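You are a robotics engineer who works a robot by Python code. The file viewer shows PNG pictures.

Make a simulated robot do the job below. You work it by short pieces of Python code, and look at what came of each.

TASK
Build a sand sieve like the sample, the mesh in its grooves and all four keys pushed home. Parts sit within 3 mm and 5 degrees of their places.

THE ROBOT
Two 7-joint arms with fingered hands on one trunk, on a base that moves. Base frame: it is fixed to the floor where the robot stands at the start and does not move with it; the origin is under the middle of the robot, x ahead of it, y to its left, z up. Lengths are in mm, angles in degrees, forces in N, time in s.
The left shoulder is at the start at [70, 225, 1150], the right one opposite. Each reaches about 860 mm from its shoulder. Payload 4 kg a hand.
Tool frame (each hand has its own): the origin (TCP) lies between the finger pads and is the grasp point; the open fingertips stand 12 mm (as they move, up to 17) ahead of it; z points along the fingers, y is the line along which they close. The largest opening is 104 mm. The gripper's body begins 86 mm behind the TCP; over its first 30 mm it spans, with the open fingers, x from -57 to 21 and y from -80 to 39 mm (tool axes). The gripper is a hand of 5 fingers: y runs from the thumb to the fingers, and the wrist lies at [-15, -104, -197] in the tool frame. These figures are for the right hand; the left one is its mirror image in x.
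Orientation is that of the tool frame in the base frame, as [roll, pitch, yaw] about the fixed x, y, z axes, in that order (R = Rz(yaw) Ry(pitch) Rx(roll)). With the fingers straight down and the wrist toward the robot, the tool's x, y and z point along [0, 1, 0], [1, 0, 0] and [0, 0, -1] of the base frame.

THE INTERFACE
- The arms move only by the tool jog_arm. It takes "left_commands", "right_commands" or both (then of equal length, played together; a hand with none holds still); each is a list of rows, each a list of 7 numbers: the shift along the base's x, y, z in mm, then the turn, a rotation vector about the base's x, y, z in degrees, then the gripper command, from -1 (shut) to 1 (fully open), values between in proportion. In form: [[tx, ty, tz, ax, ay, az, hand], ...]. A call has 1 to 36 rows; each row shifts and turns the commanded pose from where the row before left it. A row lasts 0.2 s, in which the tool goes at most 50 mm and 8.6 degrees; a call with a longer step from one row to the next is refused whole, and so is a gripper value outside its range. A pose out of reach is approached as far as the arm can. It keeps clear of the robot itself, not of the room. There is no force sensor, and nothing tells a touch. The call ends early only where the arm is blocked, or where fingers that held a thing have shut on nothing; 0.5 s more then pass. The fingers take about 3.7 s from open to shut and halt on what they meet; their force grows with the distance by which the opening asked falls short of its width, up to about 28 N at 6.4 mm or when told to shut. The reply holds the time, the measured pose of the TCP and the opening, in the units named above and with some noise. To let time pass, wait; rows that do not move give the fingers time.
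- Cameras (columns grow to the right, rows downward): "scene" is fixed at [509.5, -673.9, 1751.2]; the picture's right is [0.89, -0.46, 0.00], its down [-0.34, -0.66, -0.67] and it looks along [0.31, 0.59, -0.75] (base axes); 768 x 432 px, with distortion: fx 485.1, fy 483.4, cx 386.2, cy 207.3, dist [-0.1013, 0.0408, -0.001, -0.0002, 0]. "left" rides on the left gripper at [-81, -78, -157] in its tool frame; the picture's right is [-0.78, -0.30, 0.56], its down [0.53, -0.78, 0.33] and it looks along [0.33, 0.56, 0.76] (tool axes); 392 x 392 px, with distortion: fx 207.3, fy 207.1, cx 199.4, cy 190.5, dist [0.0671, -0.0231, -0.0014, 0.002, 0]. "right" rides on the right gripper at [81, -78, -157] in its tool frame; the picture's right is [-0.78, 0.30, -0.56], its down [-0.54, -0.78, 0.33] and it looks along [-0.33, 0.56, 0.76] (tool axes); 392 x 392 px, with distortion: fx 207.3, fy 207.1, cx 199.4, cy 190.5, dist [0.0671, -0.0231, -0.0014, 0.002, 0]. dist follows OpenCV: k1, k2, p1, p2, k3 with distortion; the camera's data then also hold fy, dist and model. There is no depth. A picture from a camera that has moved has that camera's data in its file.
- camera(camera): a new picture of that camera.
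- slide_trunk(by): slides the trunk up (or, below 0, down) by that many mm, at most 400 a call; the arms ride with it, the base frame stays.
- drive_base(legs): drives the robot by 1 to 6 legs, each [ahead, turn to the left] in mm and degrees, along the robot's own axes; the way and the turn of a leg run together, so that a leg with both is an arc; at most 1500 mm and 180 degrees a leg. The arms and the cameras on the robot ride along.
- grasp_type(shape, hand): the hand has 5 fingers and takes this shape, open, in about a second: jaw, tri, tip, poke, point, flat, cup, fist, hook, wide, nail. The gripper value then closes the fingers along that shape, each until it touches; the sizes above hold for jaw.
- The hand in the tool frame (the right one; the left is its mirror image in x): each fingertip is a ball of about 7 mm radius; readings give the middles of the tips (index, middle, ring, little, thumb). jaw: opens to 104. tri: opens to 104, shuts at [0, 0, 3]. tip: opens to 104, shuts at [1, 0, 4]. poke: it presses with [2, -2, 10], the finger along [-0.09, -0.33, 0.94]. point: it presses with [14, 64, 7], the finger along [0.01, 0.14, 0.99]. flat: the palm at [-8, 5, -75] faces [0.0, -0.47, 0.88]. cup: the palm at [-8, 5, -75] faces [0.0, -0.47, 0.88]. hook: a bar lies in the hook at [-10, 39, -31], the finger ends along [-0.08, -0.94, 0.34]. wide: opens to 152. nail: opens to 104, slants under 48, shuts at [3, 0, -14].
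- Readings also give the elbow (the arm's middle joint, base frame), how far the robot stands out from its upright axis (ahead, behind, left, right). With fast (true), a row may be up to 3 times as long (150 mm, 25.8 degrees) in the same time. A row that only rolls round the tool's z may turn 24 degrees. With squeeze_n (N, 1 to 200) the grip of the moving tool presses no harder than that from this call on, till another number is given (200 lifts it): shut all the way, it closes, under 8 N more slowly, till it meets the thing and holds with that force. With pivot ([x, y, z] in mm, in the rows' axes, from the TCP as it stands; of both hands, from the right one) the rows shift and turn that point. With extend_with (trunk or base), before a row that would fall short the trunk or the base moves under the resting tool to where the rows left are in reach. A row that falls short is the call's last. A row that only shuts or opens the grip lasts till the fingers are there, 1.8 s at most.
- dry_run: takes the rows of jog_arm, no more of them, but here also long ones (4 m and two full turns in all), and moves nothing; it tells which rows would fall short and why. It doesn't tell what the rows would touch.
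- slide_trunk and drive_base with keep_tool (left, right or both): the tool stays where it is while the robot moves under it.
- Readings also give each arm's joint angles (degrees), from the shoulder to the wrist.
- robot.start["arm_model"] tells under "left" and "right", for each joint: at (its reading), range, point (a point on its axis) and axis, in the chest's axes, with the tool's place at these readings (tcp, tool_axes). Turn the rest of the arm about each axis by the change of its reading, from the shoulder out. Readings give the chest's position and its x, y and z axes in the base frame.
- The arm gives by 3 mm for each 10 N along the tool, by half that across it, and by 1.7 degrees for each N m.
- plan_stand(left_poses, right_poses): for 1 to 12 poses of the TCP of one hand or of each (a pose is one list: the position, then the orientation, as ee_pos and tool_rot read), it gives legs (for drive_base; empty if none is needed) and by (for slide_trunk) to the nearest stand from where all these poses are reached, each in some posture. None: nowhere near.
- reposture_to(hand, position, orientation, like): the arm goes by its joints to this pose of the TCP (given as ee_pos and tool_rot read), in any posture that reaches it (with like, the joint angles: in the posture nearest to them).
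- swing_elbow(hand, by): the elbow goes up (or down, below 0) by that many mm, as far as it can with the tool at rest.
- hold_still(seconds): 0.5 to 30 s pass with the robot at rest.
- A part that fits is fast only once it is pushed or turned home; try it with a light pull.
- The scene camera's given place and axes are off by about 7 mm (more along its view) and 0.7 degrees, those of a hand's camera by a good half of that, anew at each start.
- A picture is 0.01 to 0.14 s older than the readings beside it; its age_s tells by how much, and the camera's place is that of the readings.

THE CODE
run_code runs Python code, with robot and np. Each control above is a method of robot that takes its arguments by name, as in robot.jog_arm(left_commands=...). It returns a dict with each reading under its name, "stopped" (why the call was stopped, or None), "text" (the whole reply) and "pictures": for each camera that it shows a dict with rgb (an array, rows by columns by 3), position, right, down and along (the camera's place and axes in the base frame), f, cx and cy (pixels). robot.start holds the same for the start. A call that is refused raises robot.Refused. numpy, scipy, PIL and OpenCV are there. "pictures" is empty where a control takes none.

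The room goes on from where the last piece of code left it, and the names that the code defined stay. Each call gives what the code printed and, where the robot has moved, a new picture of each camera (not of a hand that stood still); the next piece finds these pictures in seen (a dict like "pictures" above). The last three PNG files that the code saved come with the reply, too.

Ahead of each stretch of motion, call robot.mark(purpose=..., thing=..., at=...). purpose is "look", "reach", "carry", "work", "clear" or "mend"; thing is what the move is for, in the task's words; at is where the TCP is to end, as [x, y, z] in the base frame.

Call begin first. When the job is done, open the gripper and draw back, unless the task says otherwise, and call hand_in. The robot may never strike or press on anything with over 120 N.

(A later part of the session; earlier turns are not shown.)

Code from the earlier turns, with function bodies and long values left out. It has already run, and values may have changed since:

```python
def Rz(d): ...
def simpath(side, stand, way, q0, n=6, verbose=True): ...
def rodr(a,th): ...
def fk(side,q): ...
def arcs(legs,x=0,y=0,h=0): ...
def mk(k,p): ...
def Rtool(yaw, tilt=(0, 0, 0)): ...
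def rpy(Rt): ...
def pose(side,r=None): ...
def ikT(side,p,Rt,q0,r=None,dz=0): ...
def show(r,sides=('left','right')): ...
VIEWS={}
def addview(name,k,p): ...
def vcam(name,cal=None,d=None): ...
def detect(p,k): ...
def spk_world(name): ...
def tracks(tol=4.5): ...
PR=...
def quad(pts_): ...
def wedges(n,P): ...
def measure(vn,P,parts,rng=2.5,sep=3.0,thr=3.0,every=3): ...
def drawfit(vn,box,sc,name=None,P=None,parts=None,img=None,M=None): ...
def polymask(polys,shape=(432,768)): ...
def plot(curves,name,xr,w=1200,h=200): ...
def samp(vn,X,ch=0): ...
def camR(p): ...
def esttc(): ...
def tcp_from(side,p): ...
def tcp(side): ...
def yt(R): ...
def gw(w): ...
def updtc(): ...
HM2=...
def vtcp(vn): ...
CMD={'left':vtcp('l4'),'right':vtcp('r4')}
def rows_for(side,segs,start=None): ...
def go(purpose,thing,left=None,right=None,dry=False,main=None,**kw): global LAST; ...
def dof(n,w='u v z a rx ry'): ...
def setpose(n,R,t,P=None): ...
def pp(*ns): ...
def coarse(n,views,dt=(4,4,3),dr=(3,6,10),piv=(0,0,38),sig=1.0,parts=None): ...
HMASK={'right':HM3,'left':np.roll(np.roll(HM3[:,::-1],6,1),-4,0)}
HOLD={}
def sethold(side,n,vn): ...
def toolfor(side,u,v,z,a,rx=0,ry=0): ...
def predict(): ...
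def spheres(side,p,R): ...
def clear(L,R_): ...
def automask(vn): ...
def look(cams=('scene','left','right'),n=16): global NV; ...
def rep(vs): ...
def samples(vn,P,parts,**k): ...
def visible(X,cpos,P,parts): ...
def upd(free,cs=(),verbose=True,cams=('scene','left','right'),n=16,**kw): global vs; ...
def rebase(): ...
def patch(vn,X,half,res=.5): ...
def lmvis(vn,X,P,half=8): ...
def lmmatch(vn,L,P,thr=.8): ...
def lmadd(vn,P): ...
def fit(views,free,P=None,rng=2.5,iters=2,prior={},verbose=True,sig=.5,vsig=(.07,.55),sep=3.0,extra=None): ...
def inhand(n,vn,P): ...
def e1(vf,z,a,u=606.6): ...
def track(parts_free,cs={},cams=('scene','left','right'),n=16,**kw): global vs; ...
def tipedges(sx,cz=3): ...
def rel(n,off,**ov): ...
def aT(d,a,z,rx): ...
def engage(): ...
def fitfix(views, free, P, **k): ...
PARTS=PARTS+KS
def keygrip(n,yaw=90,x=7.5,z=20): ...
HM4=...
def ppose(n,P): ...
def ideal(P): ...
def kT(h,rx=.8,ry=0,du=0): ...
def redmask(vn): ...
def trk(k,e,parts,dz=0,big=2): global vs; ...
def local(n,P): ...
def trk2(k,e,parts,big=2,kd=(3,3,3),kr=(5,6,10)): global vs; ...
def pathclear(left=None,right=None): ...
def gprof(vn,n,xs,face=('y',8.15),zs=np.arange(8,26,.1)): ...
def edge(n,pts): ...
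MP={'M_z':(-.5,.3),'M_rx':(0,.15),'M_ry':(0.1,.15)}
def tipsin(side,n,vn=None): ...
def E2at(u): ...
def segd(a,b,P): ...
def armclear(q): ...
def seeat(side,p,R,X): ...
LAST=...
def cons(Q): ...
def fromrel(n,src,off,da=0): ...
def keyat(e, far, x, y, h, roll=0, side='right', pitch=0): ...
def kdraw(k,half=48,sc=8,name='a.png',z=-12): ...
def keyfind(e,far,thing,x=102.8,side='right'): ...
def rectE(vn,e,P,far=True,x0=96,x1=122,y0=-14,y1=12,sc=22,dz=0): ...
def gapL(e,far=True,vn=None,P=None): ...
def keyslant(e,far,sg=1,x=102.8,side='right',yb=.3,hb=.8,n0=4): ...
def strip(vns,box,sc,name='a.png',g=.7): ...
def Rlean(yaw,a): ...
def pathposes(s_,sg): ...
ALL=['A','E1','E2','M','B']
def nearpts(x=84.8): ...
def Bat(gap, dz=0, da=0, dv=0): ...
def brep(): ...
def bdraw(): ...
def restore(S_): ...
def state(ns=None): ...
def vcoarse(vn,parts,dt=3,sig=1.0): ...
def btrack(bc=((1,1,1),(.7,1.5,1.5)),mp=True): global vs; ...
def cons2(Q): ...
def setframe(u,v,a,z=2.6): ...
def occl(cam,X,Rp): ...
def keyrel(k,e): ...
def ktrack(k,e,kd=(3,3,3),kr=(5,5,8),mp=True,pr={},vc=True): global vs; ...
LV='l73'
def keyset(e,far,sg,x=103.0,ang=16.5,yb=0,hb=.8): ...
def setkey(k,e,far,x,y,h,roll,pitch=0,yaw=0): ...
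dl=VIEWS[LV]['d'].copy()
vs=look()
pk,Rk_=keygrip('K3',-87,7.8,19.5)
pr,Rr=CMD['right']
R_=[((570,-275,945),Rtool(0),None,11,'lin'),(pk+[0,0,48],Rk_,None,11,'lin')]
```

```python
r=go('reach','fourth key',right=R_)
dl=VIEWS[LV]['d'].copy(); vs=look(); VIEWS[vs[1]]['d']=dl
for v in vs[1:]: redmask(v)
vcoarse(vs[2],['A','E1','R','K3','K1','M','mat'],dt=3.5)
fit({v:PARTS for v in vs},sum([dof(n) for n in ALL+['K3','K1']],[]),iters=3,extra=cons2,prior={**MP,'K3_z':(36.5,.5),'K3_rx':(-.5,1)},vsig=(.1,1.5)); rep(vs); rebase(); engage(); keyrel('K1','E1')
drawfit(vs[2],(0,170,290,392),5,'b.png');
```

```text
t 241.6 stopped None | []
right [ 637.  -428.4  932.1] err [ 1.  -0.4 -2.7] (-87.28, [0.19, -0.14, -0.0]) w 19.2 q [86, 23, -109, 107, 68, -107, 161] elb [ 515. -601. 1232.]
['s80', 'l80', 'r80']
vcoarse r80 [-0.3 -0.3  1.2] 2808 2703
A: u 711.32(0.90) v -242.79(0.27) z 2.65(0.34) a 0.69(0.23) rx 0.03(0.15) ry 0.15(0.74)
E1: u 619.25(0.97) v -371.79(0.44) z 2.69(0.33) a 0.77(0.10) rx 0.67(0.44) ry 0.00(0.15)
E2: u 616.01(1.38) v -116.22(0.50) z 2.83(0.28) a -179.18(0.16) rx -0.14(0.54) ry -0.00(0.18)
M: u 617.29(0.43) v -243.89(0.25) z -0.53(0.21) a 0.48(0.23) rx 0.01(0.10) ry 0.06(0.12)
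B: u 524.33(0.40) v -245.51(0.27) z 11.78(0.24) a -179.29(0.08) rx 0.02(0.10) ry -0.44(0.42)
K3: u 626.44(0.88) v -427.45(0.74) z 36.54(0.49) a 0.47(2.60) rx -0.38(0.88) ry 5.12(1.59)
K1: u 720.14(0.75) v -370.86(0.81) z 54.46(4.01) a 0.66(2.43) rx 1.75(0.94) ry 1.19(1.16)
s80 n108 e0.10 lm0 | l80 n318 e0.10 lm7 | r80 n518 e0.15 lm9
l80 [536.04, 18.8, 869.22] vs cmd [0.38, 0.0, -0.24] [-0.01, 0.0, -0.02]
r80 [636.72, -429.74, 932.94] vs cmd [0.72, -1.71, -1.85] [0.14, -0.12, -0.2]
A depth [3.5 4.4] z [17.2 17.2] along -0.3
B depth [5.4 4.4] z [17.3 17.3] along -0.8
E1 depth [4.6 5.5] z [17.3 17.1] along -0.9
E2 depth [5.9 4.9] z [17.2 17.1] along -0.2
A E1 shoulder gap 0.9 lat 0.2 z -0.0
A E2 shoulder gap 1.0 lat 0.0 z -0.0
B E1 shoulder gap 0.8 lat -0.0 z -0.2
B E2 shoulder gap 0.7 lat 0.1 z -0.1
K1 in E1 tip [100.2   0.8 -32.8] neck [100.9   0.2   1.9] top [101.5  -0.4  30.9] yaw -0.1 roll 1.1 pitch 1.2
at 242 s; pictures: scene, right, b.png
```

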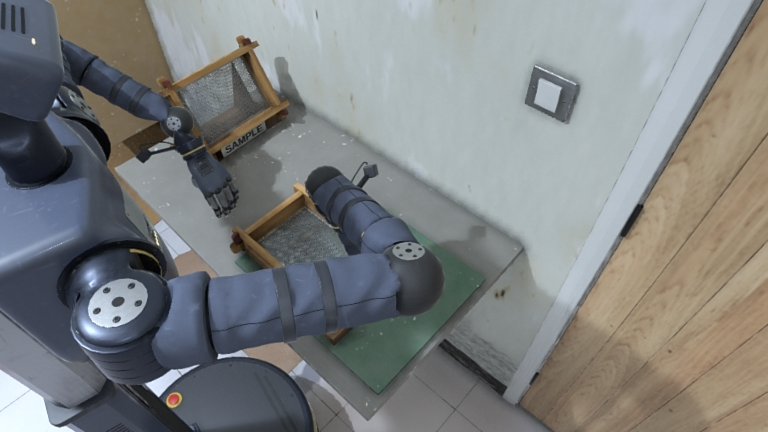

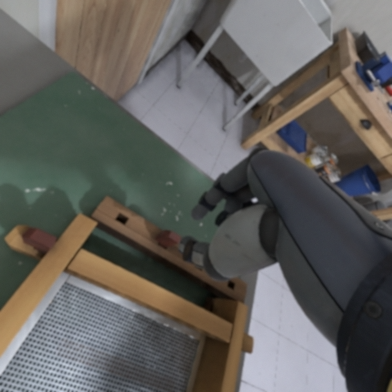

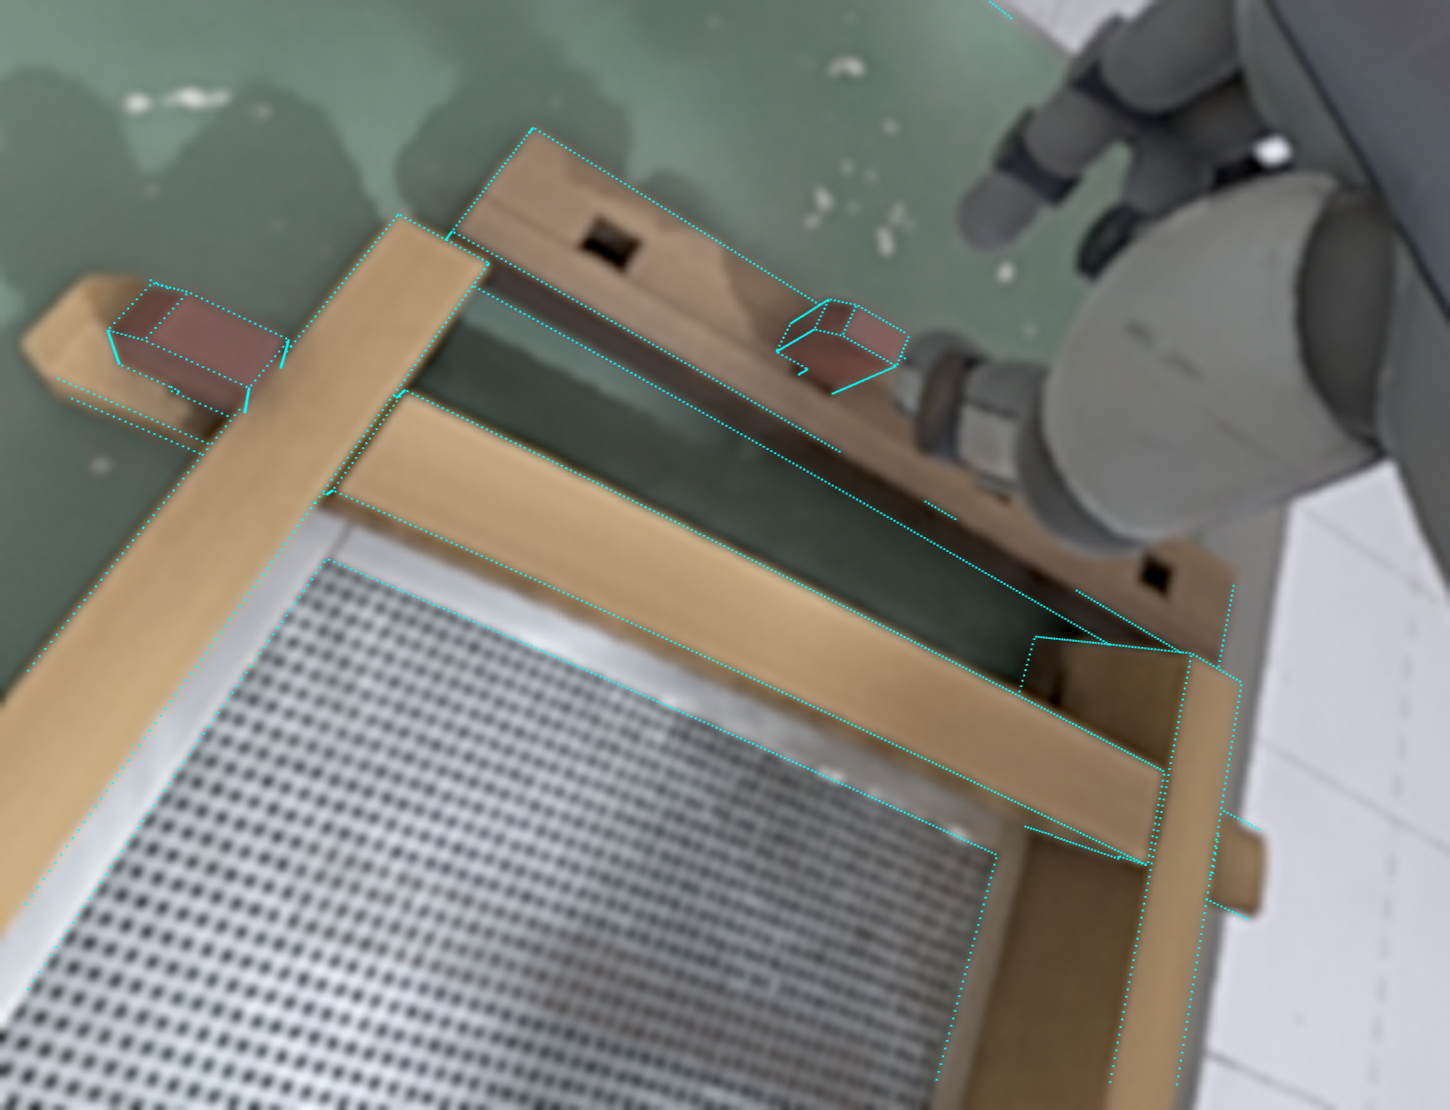

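```python
PR['K1_z']=52.6
pk,Rk_=keygrip('K3',-88,7.8,19.5)
r=go('reach','fourth key',right=[(pk,Rk_,18,7)],squeeze_n=10)
HMASK['right']=HM4.copy()
vs=look(('right',)); redmask(vs[0]); vcoarse(vs[0],['A','E1','R','K3','K1','M'],dt=3); fit({v:PARTS for v in vs},dof('K3','u v ry'),iters=2,vsig=(.1,1.2)); rep(vs); print(tipsin('right','K3',vs[0]))
drawfit(vs[0],(120,170,250,300),6,'a.png')
CMD['right']=vtcp(vs[0]); sethold('right','K3',vs[0]); pr,Rr=CMD['right']
n,Rh,th=HOLD['right']; c=th+Rh@[8,0,19.5]; print(c); HOLD['right']=(n,Rh,th+[0,-.5-c[1],0])
p1,R1=keyat('E1',False,103.5,6,16,16); print(p1,yt(R1))
R_=[(None,None,0,1),(pr+[1.5,0,40],None,None,5,'lin'),(pr+[0,0,78],Rtool(-79),None,2,'lin'),((585,-412,968),Rtool(5,(5,0,0)),None,11,'lin'),(p1+[2,-4,14],R1,None,12,'lin'),(p1,R1,None,2)]
go('x','x',right=R_,dry=True)
q=LAST['right_joint angles']
for i,(p,R) in enumerate(pathposes('right',R_)):
    q,e=ikT('right',p,R,q)
    if i%4==0: print(round(e,1),q.round())
```

```text
t 243.3 stopped None | []
right [ 635.5 -425.5  885.7] err [ 0.   2.2 -0.9] (-88.16, [0.05, -0.12, -0.0]) w 19.2 q [80, 21, -111, 102, 64, -104, 162] elb [ 513. -589. 1202.]
['r81']
vcoarse r81 [ 2.1 -0.3 -1.6] 2966 2727
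K3: u 627.70(1.08) v -427.42(0.38) ry 3.62(2.21)
r81 n660 e0.21 lm8
r81 [635.33, -426.05, 887.33] vs cmd [-0.14, 1.63, 0.73] [0.05, -0.07, -0.01]
[[  7.  -14.8  19. ]
 [ -6.1   4.9  69.7]
 [-22.2   6.9  76.5]
 [-35.    7.5  83.3]
 [  6.2  16.9  21.3]]
[1.5 1.2 4. ]
[ 509.7 -384.2  952.2] (92.37, [16.21, 3.89, 0.46])
every row is in reach
right fingertips at the last pose, as now bent (base frame): [[605.0, -168.0, 953.0], [629.0, -195.0, 996.0], [646.0, -193.0, 1001.0], [659.0, -191.0, 1007.0], [618.0, -197.0, 946.0]]
0.0 [  84.   21. -115.  103.   66. -101.  164.]
0.0 [  91.   20. -117.  105.   72. -100.  164.]
0.0 [  99.   24. -118.  117.   69.  -97.  154.]
0.0 [  92.   37. -113.  131.   46.  -93.  129.]
0.0 [ 72.  54. -94. 138.  32. -79.  90.]
0.0 [ 56.  65. -78. 138.  42. -54.  50.]
0.0 [ 50.  71. -72. 132.  76. -38.  -3.]
0.0 [ 37.  65. -55. 124. 106. -54. -50.]
0.0 [ 28.  56. -44. 119. 107. -69. -63.]
at 243 s; pictures: scene, right, a.png
```

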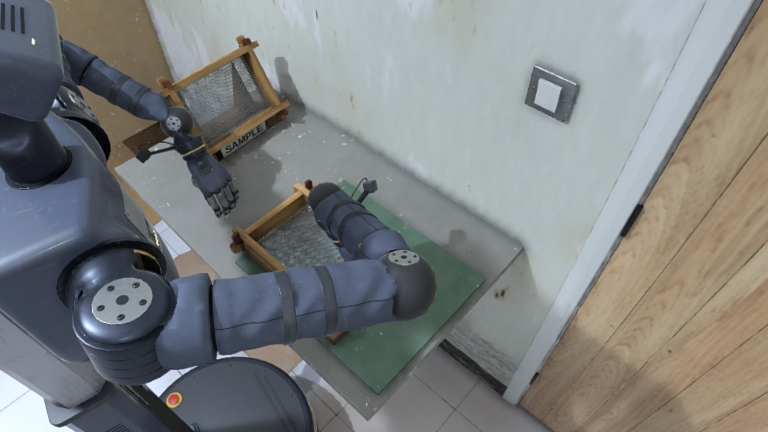

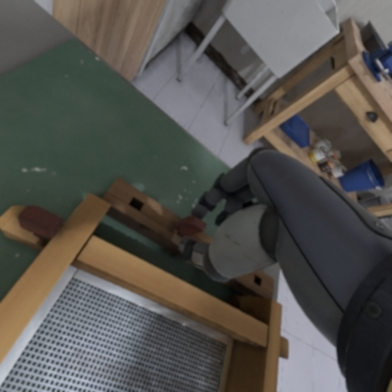

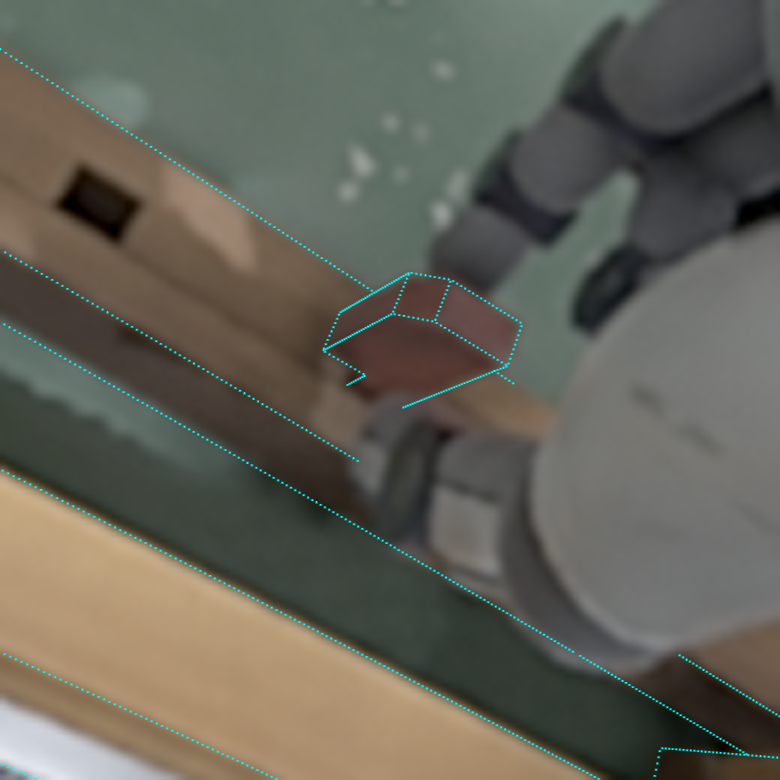

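```python
r=go('carry','fourth key',right=R_,squeeze_n=10)
HP=HOLD['right']
ktrack('K3','E1',kd=(1.5,1,1),kr=(5,4,5)); kdraw('K3',half=36,sc=11)
sv=dict(PR); H82=HOLD['right']; HOLD['right']=HP; predict(); keyrel('K3','E1'); PR.update(sv); HOLD['right']=H82
```

```text
t 251.2 stopped None | []
right [ 509.9 -385.6  953.1] err [ 0.2 -1.5  0.8] (92.19, [16.21, 3.87, 0.47]) w 2.9 q [83, 63, -111, 119, 132, -44, -80] elb [ 339. -737. 1231.]
['s82', 'l82', 'r82']
vcoarse r82 [ 0.6 -0.4  1.3] 2644 2567
coarse K3 [-0.1 -1.  -0.4 -2.  -0.3  3.5] 493 466
A: u 711.31(0.69) v -242.92(0.29) z 2.62(0.33) a 0.76(0.17) rx 0.09(0.12) ry 0.17(0.67)
E1: u 619.12(0.40) v -371.79(0.41) z 2.47(0.29) a 0.82(0.12) rx 0.84(0.45) ry 0.02(0.14)
E2: u 615.73(1.34) v -116.36(0.49) z 2.87(0.26) a -179.21(0.15) rx -0.20(0.54) ry -0.04(0.16)
M: u 616.46(0.54) v -244.28(0.70) z -0.60(0.21) a 0.62(0.48) rx 0.05(0.10) ry 0.04(0.12)
B: u 524.57(0.26) v -245.57(0.30) z 11.65(0.23) a -179.27(0.07) rx 0.07(0.10) ry -0.62(0.30)
K3: u 516.10(0.45) v -379.28(0.98) z 99.88(1.25) a -174.18(2.05) rx 14.25(1.33) ry 1.05(0.82)
s82 n428 e0.10 lm0 | l82 n318 e0.10 lm8 | r82 n647 e0.19 lm4
l82 [535.83, 18.66, 869.56] vs cmd [-0.21, -0.13, 0.35] [0.02, 0.02, 0.0]
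r82 [509.35, -386.61, 953.53] vs cmd [-0.33, -2.45, 1.3] [-0.05, -0.03, -0.06]
K3 in E1 tip [103.6   3.5  13.9] neck [103.1  -4.6  47.6] top [102.7 -11.3  75.8] yaw 5.0 roll 13.4 pitch -0.9
[[8.2, -7.4, 22.8], [8.2, 10.9, 23.3]]
K3 in E1 tip [103.7   3.8  17.5] neck [103.7  -5.6  50.9] top [103.8 -13.5  78.8] yaw -0.1 roll 15.8 pitch 0.1
at 251 s; pictures: scene, right, a.png
```

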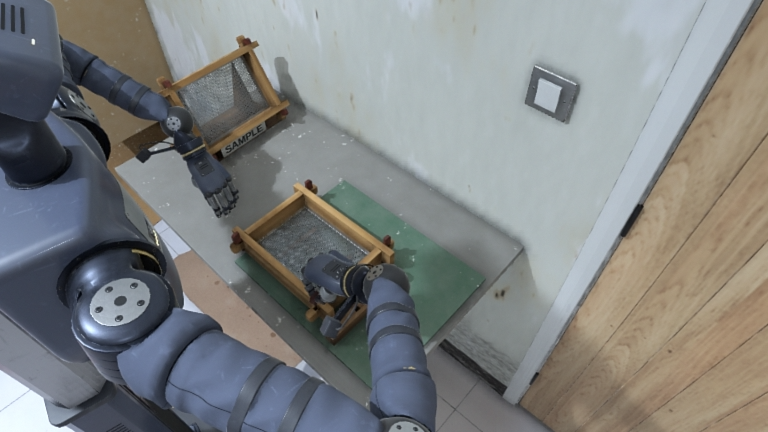

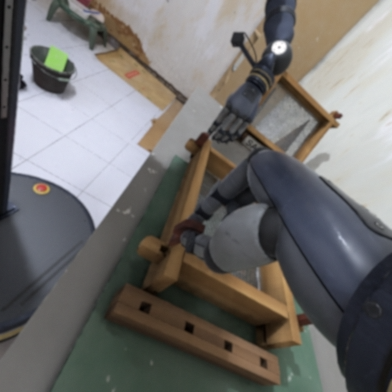

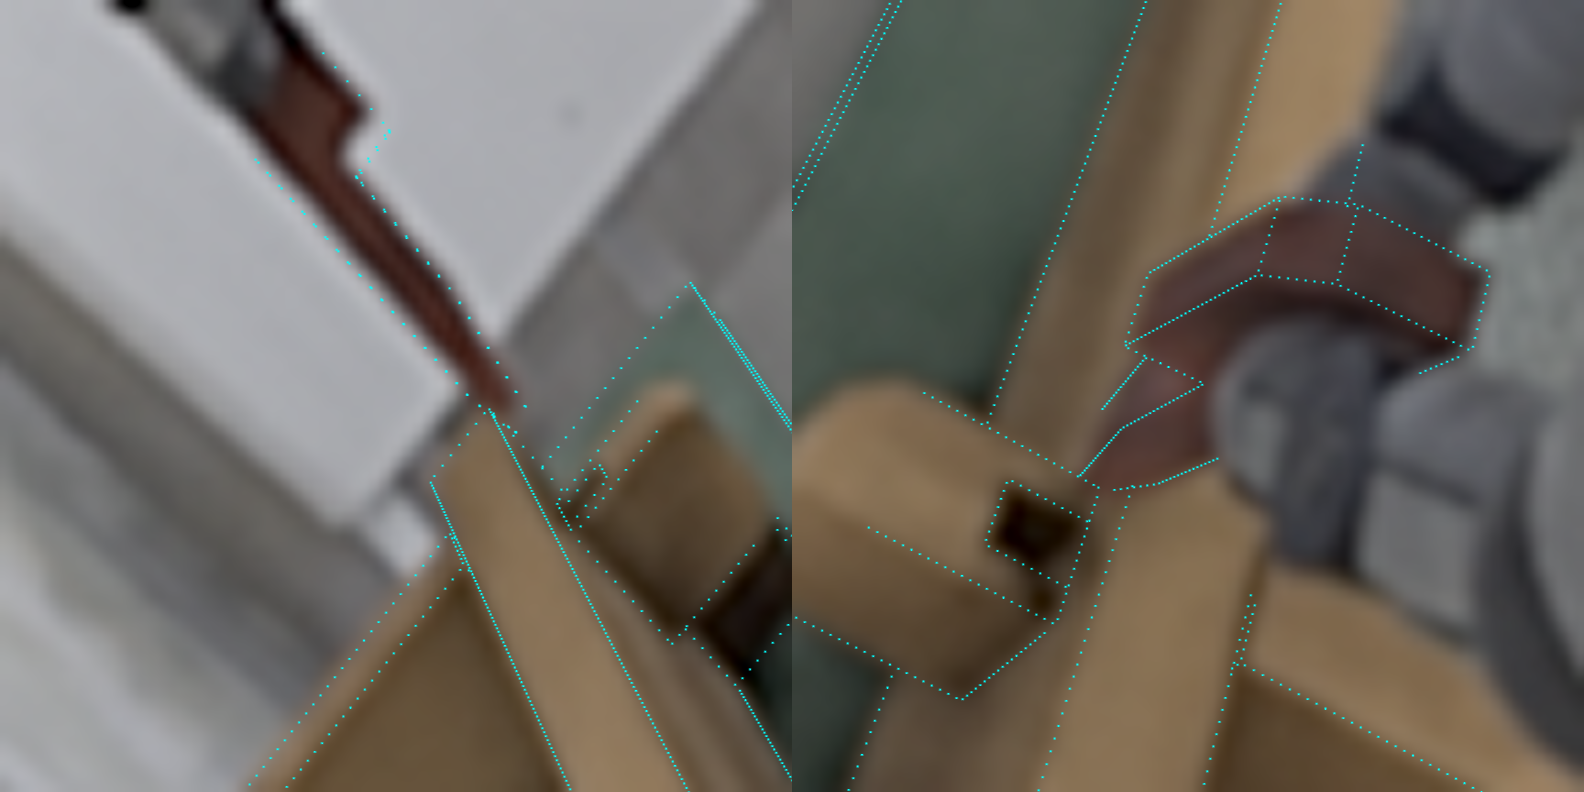

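```python
setkey('K3','E1',False,104.3,1.8,16.6,13.4,-.5,2)
fit({v:PARTS for v in vs[1:]},dof('K3'),iters=3,vsig=(.1,1.5),prior={'K3_z':(PR['K3_z'],.6)}); keyrel('K3','E1'); rebase(); print(tipsin('right','K3')[[0,4]]); kdraw('K3',half=36,sc=11)
```

```text
K3: u 515.90(0.42) v -380.25(0.75) z 102.36(0.58) a -174.00(1.94) rx 16.34(1.08) ry -0.86(0.94)
l82 n322 e0.10 lm7 | r82 n649 e0.20 lm4
K3 in E1 tip [102.7   3.7  16.7] neck [103.4  -5.5  50.1] top [103.9 -13.3  78.1] yaw 5.2 roll 15.5 pitch 1.1
[[ 7.1 -8.4 20.2]
 [ 7.2  9.8 21.3]]
at 251 s; pictures: a.png
```

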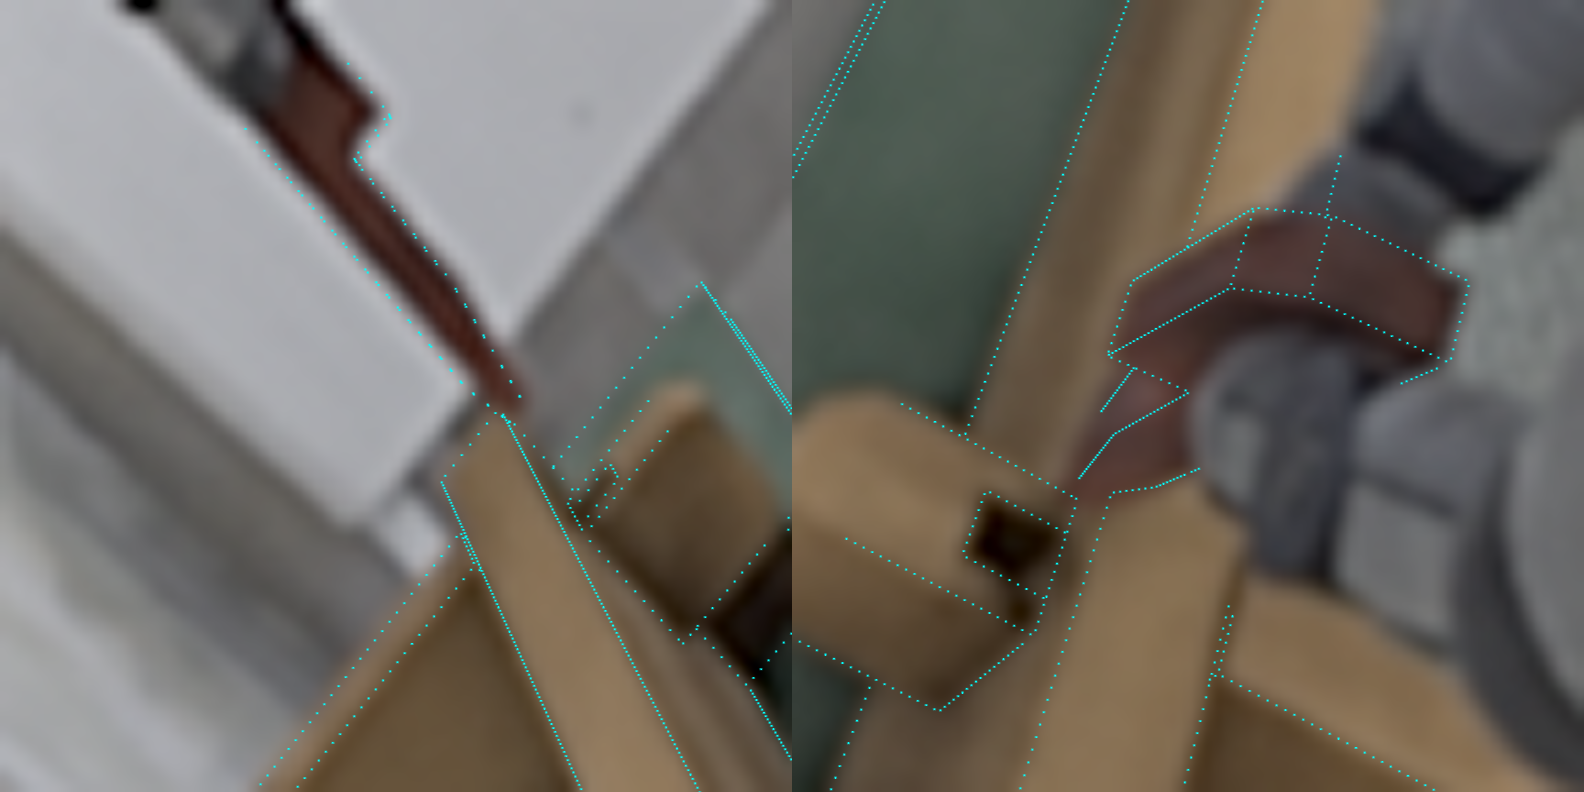

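```python
setkey('K3','E1',False,103.3,3.1,16.5,15.0,.3,3.5); rebase(); print(tipsin('right','K3')[[0,4]])
H82=HOLD['right']
r=go('work','fourth key',right=keyset('E1',False,-1,x=103.0,ang=18,yb=-.3,hb=1.0))
ktrack('K3','E1',kd=None,mp=False); kdraw('K3',half=36,sc=11)
sv=dict(PR); H83=HOLD['right']; HOLD['right']=H82; predict(); keyrel('K3','E1'); PR.update(sv); HOLD['right']=H83
strip(['r82','r83'],(150,205,220,270),11,'b.png',g=.6)
```

```text
[[ 7.5 -8.4 20.2]
 [ 7.   9.8 21.2]]
t 254.0 stopped None | []
right [ 510.7 -393.6  933.1] err [ 0.5  0.9 -1.6] (88.7, [19.59, 4.11, 0.78]) w 3.2 q [78, 64, -111, 116, 138, -42, -87] elb [ 328. -742. 1222.]
['s83', 'l83', 'r83']
vcoarse r83 [ 1.  -0.2  1.5] 2284 2186
A: u 711.29(0.64) v -242.73(0.32) z 2.40(0.44) a 0.75(0.17) rx 0.21(0.13) ry 0.26(0.65)
E1: u 619.00(0.55) v -371.67(0.41) z 2.00(0.34) a 0.87(0.12) rx 0.93(0.44) ry 0.04(0.16)
E2: u 615.88(1.35) v -116.23(0.50) z 2.87(0.31) a -179.17(0.16) rx -0.06(0.54) ry -0.07(0.19)
M: u 616.89(0.59) v -243.97(0.72) z -0.86(0.31) a 1.06(0.53) rx 0.18(0.13) ry -0.01(0.20)
B: u 524.62(0.26) v -245.56(0.31) z 11.40(0.25) a -179.22(0.07) rx 0.17(0.10) ry -0.62(0.31)
K3: u 516.34(0.52) v -388.03(1.58) z 82.93(2.06) a -178.19(1.95) rx 19.13(2.42) ry -0.30(2.25)
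s83 n496 e0.10 lm0 | l83 n330 e0.10 lm8 | r83 n544 e0.17 lm4
l83 [535.75, 18.79, 869.46] vs cmd [-0.06, 0.14, -0.1] [-0.01, -0.0, -0.01]
r83 [510.92, -394.13, 933.83] vs cmd [0.78, 0.39, -0.84] [0.13, -0.12, 0.14]
K3 in E1 tip [102.6  -2.7  -1.7] neck [102.9 -13.5  31.3] top [103.2 -22.5  58.8] yaw 0.9 roll 18.2 pitch 0.6
[[6.4, -9.3, 19.8], [6.1, 9.0, 20.8]]
K3 in E1 tip [102.   -1.9  -1.9] neck [102.1 -12.7  31. ] top [102.1 -21.7  58.6] yaw 0.1 roll 18.0 pitch 0.1
at 254 s; pictures: scene, right, a.png, b.png
```

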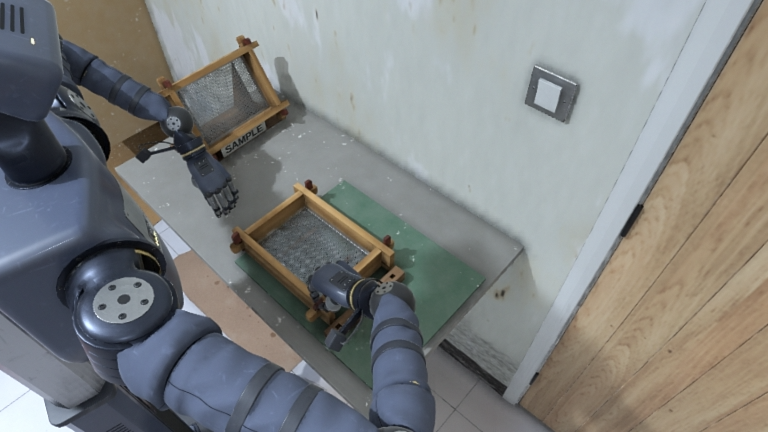

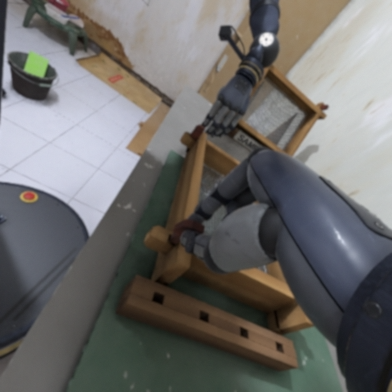

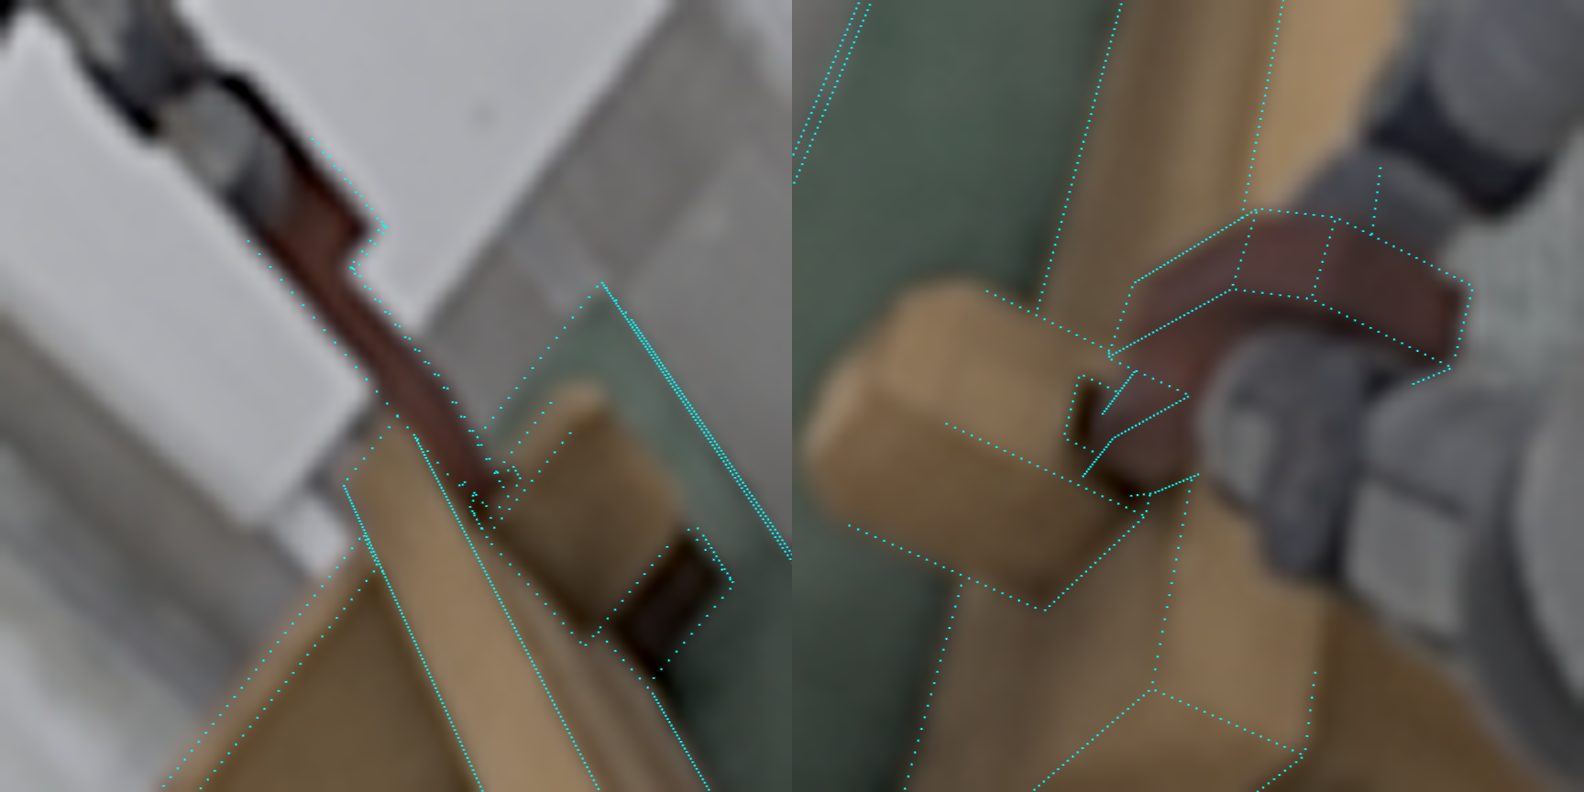

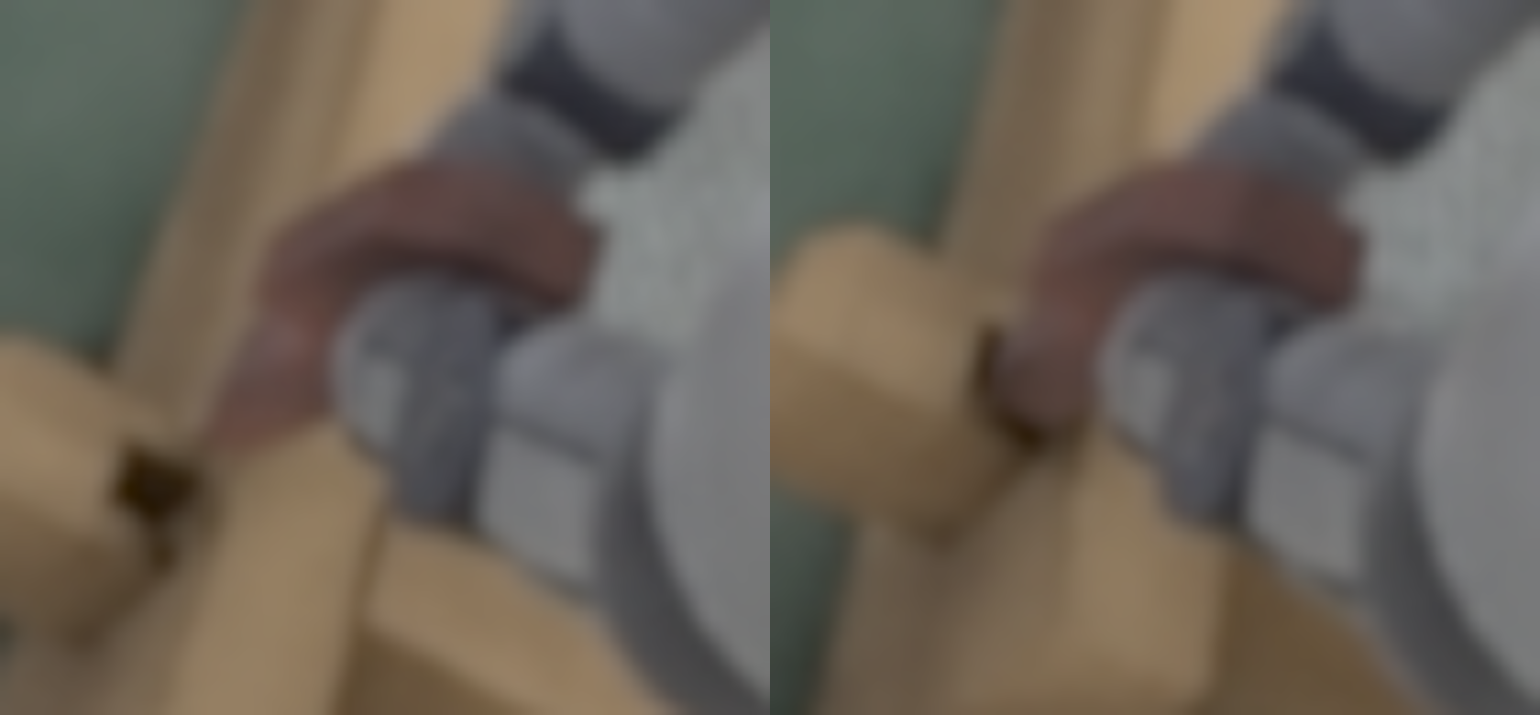

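```python
setkey('K3','E1',False,102.2,-1.5,-1.9,18.6,.3,.5); rebase()
R_=[keyat('E1',False,102,-1.4,-2.8,10)+(None,3),keyat('E1',False,101.9,-1.1,-5,3.5)+(None,2),keyat('E1',False,101.8,-.8,-8.5,0)+(None,2)]
r=go('work','fourth key',right=R_)
ktrack('K3','E1',kd=None,mp=False); kdraw('K3',half=36,sc=11)
```

```text
t 255.9 stopped None | []
right [ 511.6 -372.6  930.1] err [ 0.3  1.8 -0.2] (88.31, [1.01, 3.87, 0.03]) w 3.2 q [95, 52, -124, 124, 108, -34, -48] elb [ 392. -720. 1268.]
['s84', 'l84', 'r84']
vcoarse r84 [0.3 0.3 0.1] 2733 2729
A: u 711.32(0.72) v -242.73(0.34) z 2.38(0.40) a 0.69(0.16) rx 0.11(0.13) ry 0.19(0.74)
E1: u 619.02(0.55) v -371.75(0.38) z 2.18(0.38) a 0.86(0.11) rx 0.79(0.43) ry 0.01(0.17)
E2: u 615.88(1.33) v -116.23(0.49) z 2.73(0.27) a -179.14(0.16) rx -0.15(0.52) ry -0.02(0.16)
M: u 616.74(0.52) v -243.95(0.68) z -0.88(0.31) a 1.01(0.40) rx 0.12(0.13) ry 0.01(0.19)
B: u 524.52(0.31) v -245.62(0.25) z 11.44(0.27) a -179.23(0.08) rx 0.14(0.11) ry -0.48(0.34)
K3: u 516.73(0.47) v -375.50(1.21) z 79.70(0.77) a -178.67(2.26) rx -0.54(2.56) ry -0.04(1.56)
s84 n369 e0.10 lm0 | l84 n333 e0.10 lm7 | r84 n554 e0.20 lm10
l84 [535.96, 19.07, 869.26] vs cmd [0.21, 0.28, -0.2] [-0.01, 0.04, 0.0]
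r84 [511.52, -373.38, 930.79] vs cmd [0.18, 1.04, 0.53] [0.01, -0.28, -0.02]
K3 in E1 tip [102.3  -1.9  -7. ] neck [102.3  -1.1  27.7] top [102.4  -0.5  56.7] yaw 0.5 roll -1.3 pitch 0.0
[[6.2, -9.4, 19.4], [6.0, 8.9, 20.0]]
at 256 s; pictures: scene, right, a.png
```

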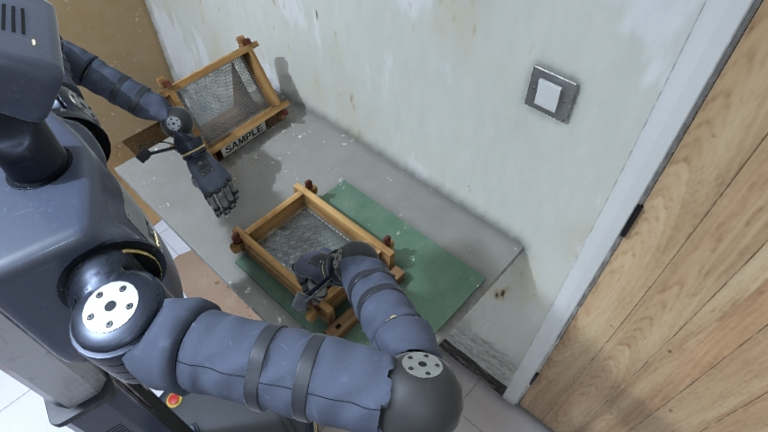

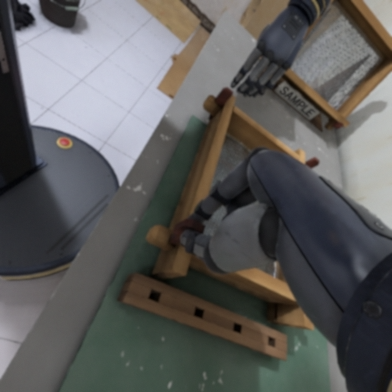

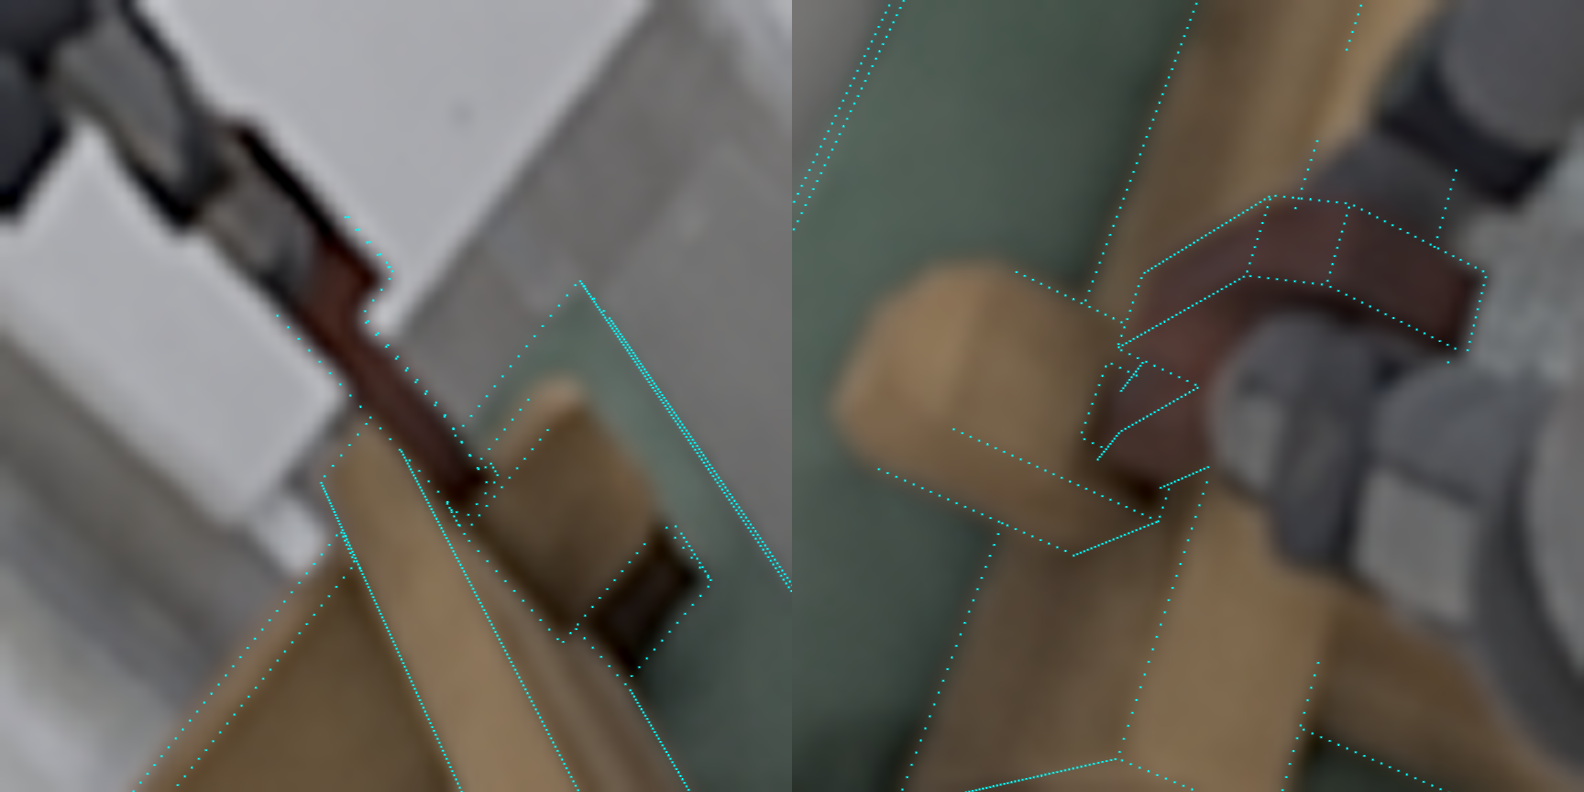

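```python
pr,Rr=CMD['right']
r=go('work','fourth key',right=[(pr+[.3,-.4,-25.5],None,None,6),(pr+[.3,-.7,-35.5],None,None,3,'lin'),(None,None,None,1)])
S84=state()
ktrack('K3','E1',kd=None,mp=False); kdraw('K3',half=36,sc=11,z=-5)
```

```text
t 258.1 stopped None | []
right [ 511.7 -372.6  896.9] err [-0.1  1.4  1.6] (88.32, [0.88, 4.15, 0.03]) w 3.6 q [90, 50, -125, 121, 106, -32, -49] elb [ 403. -711. 1249.]
['s85', 'l85', 'r85']
vcoarse r85 [ 0.7 -0.1  1.3] 2532 2497
A: u 711.58(0.69) v -243.40(0.35) z 2.45(0.39) a 0.56(0.14) rx 0.16(0.13) ry -0.04(0.71)
E1: u 618.90(0.45) v -371.90(0.42) z 2.01(0.42) a 0.63(0.14) rx 0.88(0.47) ry -0.06(0.18)
E2: u 616.60(0.95) v -116.45(0.49) z 2.92(0.26) a -179.38(0.15) rx 0.03(0.51) ry -0.03(0.15)
M: u 617.03(0.57) v -244.55(0.70) z -0.89(0.31) a 1.27(0.50) rx 0.19(0.14) ry -0.04(0.19)
B: u 524.80(0.29) v -245.45(0.26) z 11.38(0.30) a -179.42(0.09) rx 0.23(0.12) ry -0.10(0.32)
K3: u 515.92(1.00) v -375.76(2.48) z 44.53(4.05) a -180.34(2.71) rx -0.71(3.79) ry -0.16(2.64)
s85 n421 e0.10 lm0 | l85 n321 e0.10 lm7 | r85 n515 e0.20 lm5
l85 [535.74, 18.71, 869.34] vs cmd [-0.22, -0.35, 0.08] [-0.0, -0.04, -0.01]
r85 [511.54, -373.34, 897.54] vs cmd [-0.27, 0.73, 2.25] [-0.13, 0.28, 0.07]
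K3 in E1 tip [102.9  -3.  -41.8] neck [103.   -2.1  -7.1] top [103.   -1.3  21.8] yaw -1.0 roll -1.6 pitch 0.1
[[5.7, -9.4, 21.3], [5.8, 8.8, 23.2]]
at 258 s; pictures: scene, right, a.png
```

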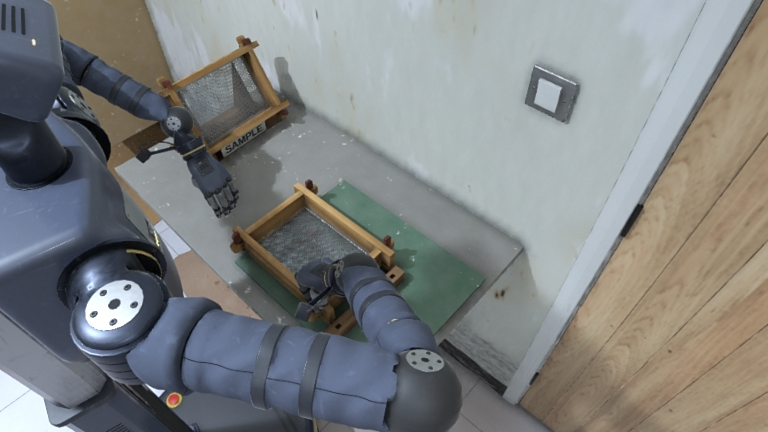

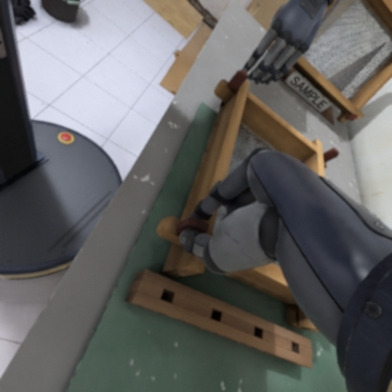

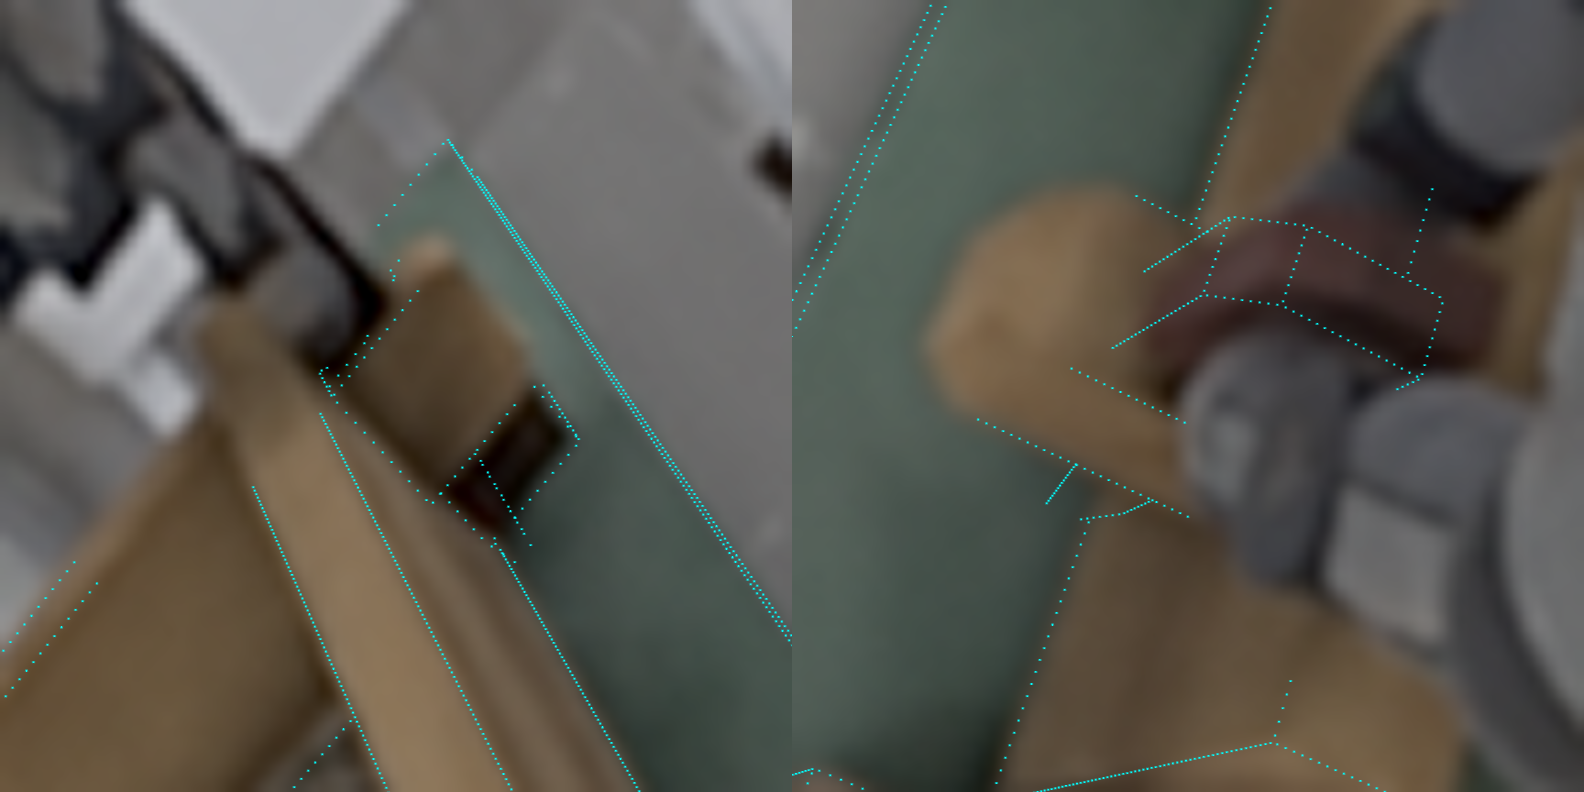

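```python
setkey('K3','E1',False,102,-.5,-34.5,0,0,0)
fit({v:PARTS for v in vs[1:]},dof('K3','u v z a'),iters=3,vsig=(.1,1.5),prior={'K3_u':(PR['K3_u'],.5),'K3_v':(PR['K3_v'],.5)}); keyrel('K3','E1'); rebase()
pr,Rr=CMD['right']
r=go('work','fourth key',right=[(pr+[0,-.3,5.5],None,None,3,'lin')])
ktrack('K3','E1',kd=None,mp=False); kdraw('K3',half=36,sc=11,z=-5)
strip(['l85','l86'],(100,10,170,80),11,'b.png',g=.6)
```

```text
K3: u 517.04(0.40) v -374.43(0.42) z 52.97(1.00) a -176.40(1.98)
l85 n319 e0.10 lm7 | r85 n539 e0.20 lm6
K3 in E1 tip [101.8  -0.6 -33.4] neck [101.8  -0.6   1.3] top [101.8  -0.6  30.3] yaw 3.0 roll -0.0 pitch 0.0
t 258.9 stopped None | []
right [ 511.4 -372.7  899.8] err [-0.1  0.9 -3.2] (88.36, [0.94, 4.08, 0.03]) w 3.5 q [90, 51, -125, 121, 106, -32, -49] elb [ 400. -710. 1251.]
['s86', 'l86', 'r86']
vcoarse r86 [-0.1  1.6  1.4] 2584 2496
A: u 711.66(0.70) v -243.33(0.37) z 2.61(0.41) a 0.57(0.15) rx 0.18(0.13) ry -0.12(0.72)
E1: u 619.05(0.44) v -372.08(0.41) z 2.12(0.42) a 0.74(0.13) rx 0.70(0.45) ry -0.09(0.18)
E2: u 617.00(1.10) v -116.47(0.50) z 3.00(0.27) a -179.33(0.16) rx 0.16(0.52) ry -0.07(0.16)
M: u 617.06(0.58) v -244.44(0.65) z -0.80(0.31) a 1.25(0.51) rx 0.18(0.14) ry -0.08(0.19)
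B: u 524.84(0.29) v -245.70(0.26) z 11.41(0.29) a -179.37(0.08) rx 0.21(0.12) ry -0.10(0.32)
K3: u 517.30(1.60) v -373.67(1.76) z 52.56(3.26) a -175.80(1.91) rx 1.40(2.22) ry 0.78(3.02)
s86 n404 e0.10 lm0 | l86 n321 e0.10 lm7 | r86 n513 e0.20 lm6
l86 [535.75, 18.75, 869.57] vs cmd [0.01, 0.04, 0.22] [0.01, -0.01, 0.01]
r86 [510.98, -373.81, 899.77] vs cmd [-0.54, -0.14, -3.29] [0.0, -0.02, 0.01]
K3 in E1 tip [102.2   0.8 -33.9] neck [101.7   0.3   0.8] top [101.2  -0.   29.8] yaw 3.5 roll 0.7 pitch -0.9
[[7.3, -8.1, 15.1], [8.5, 9.4, 18.1]]
at 259 s; pictures: scene, a.png, b.png
```

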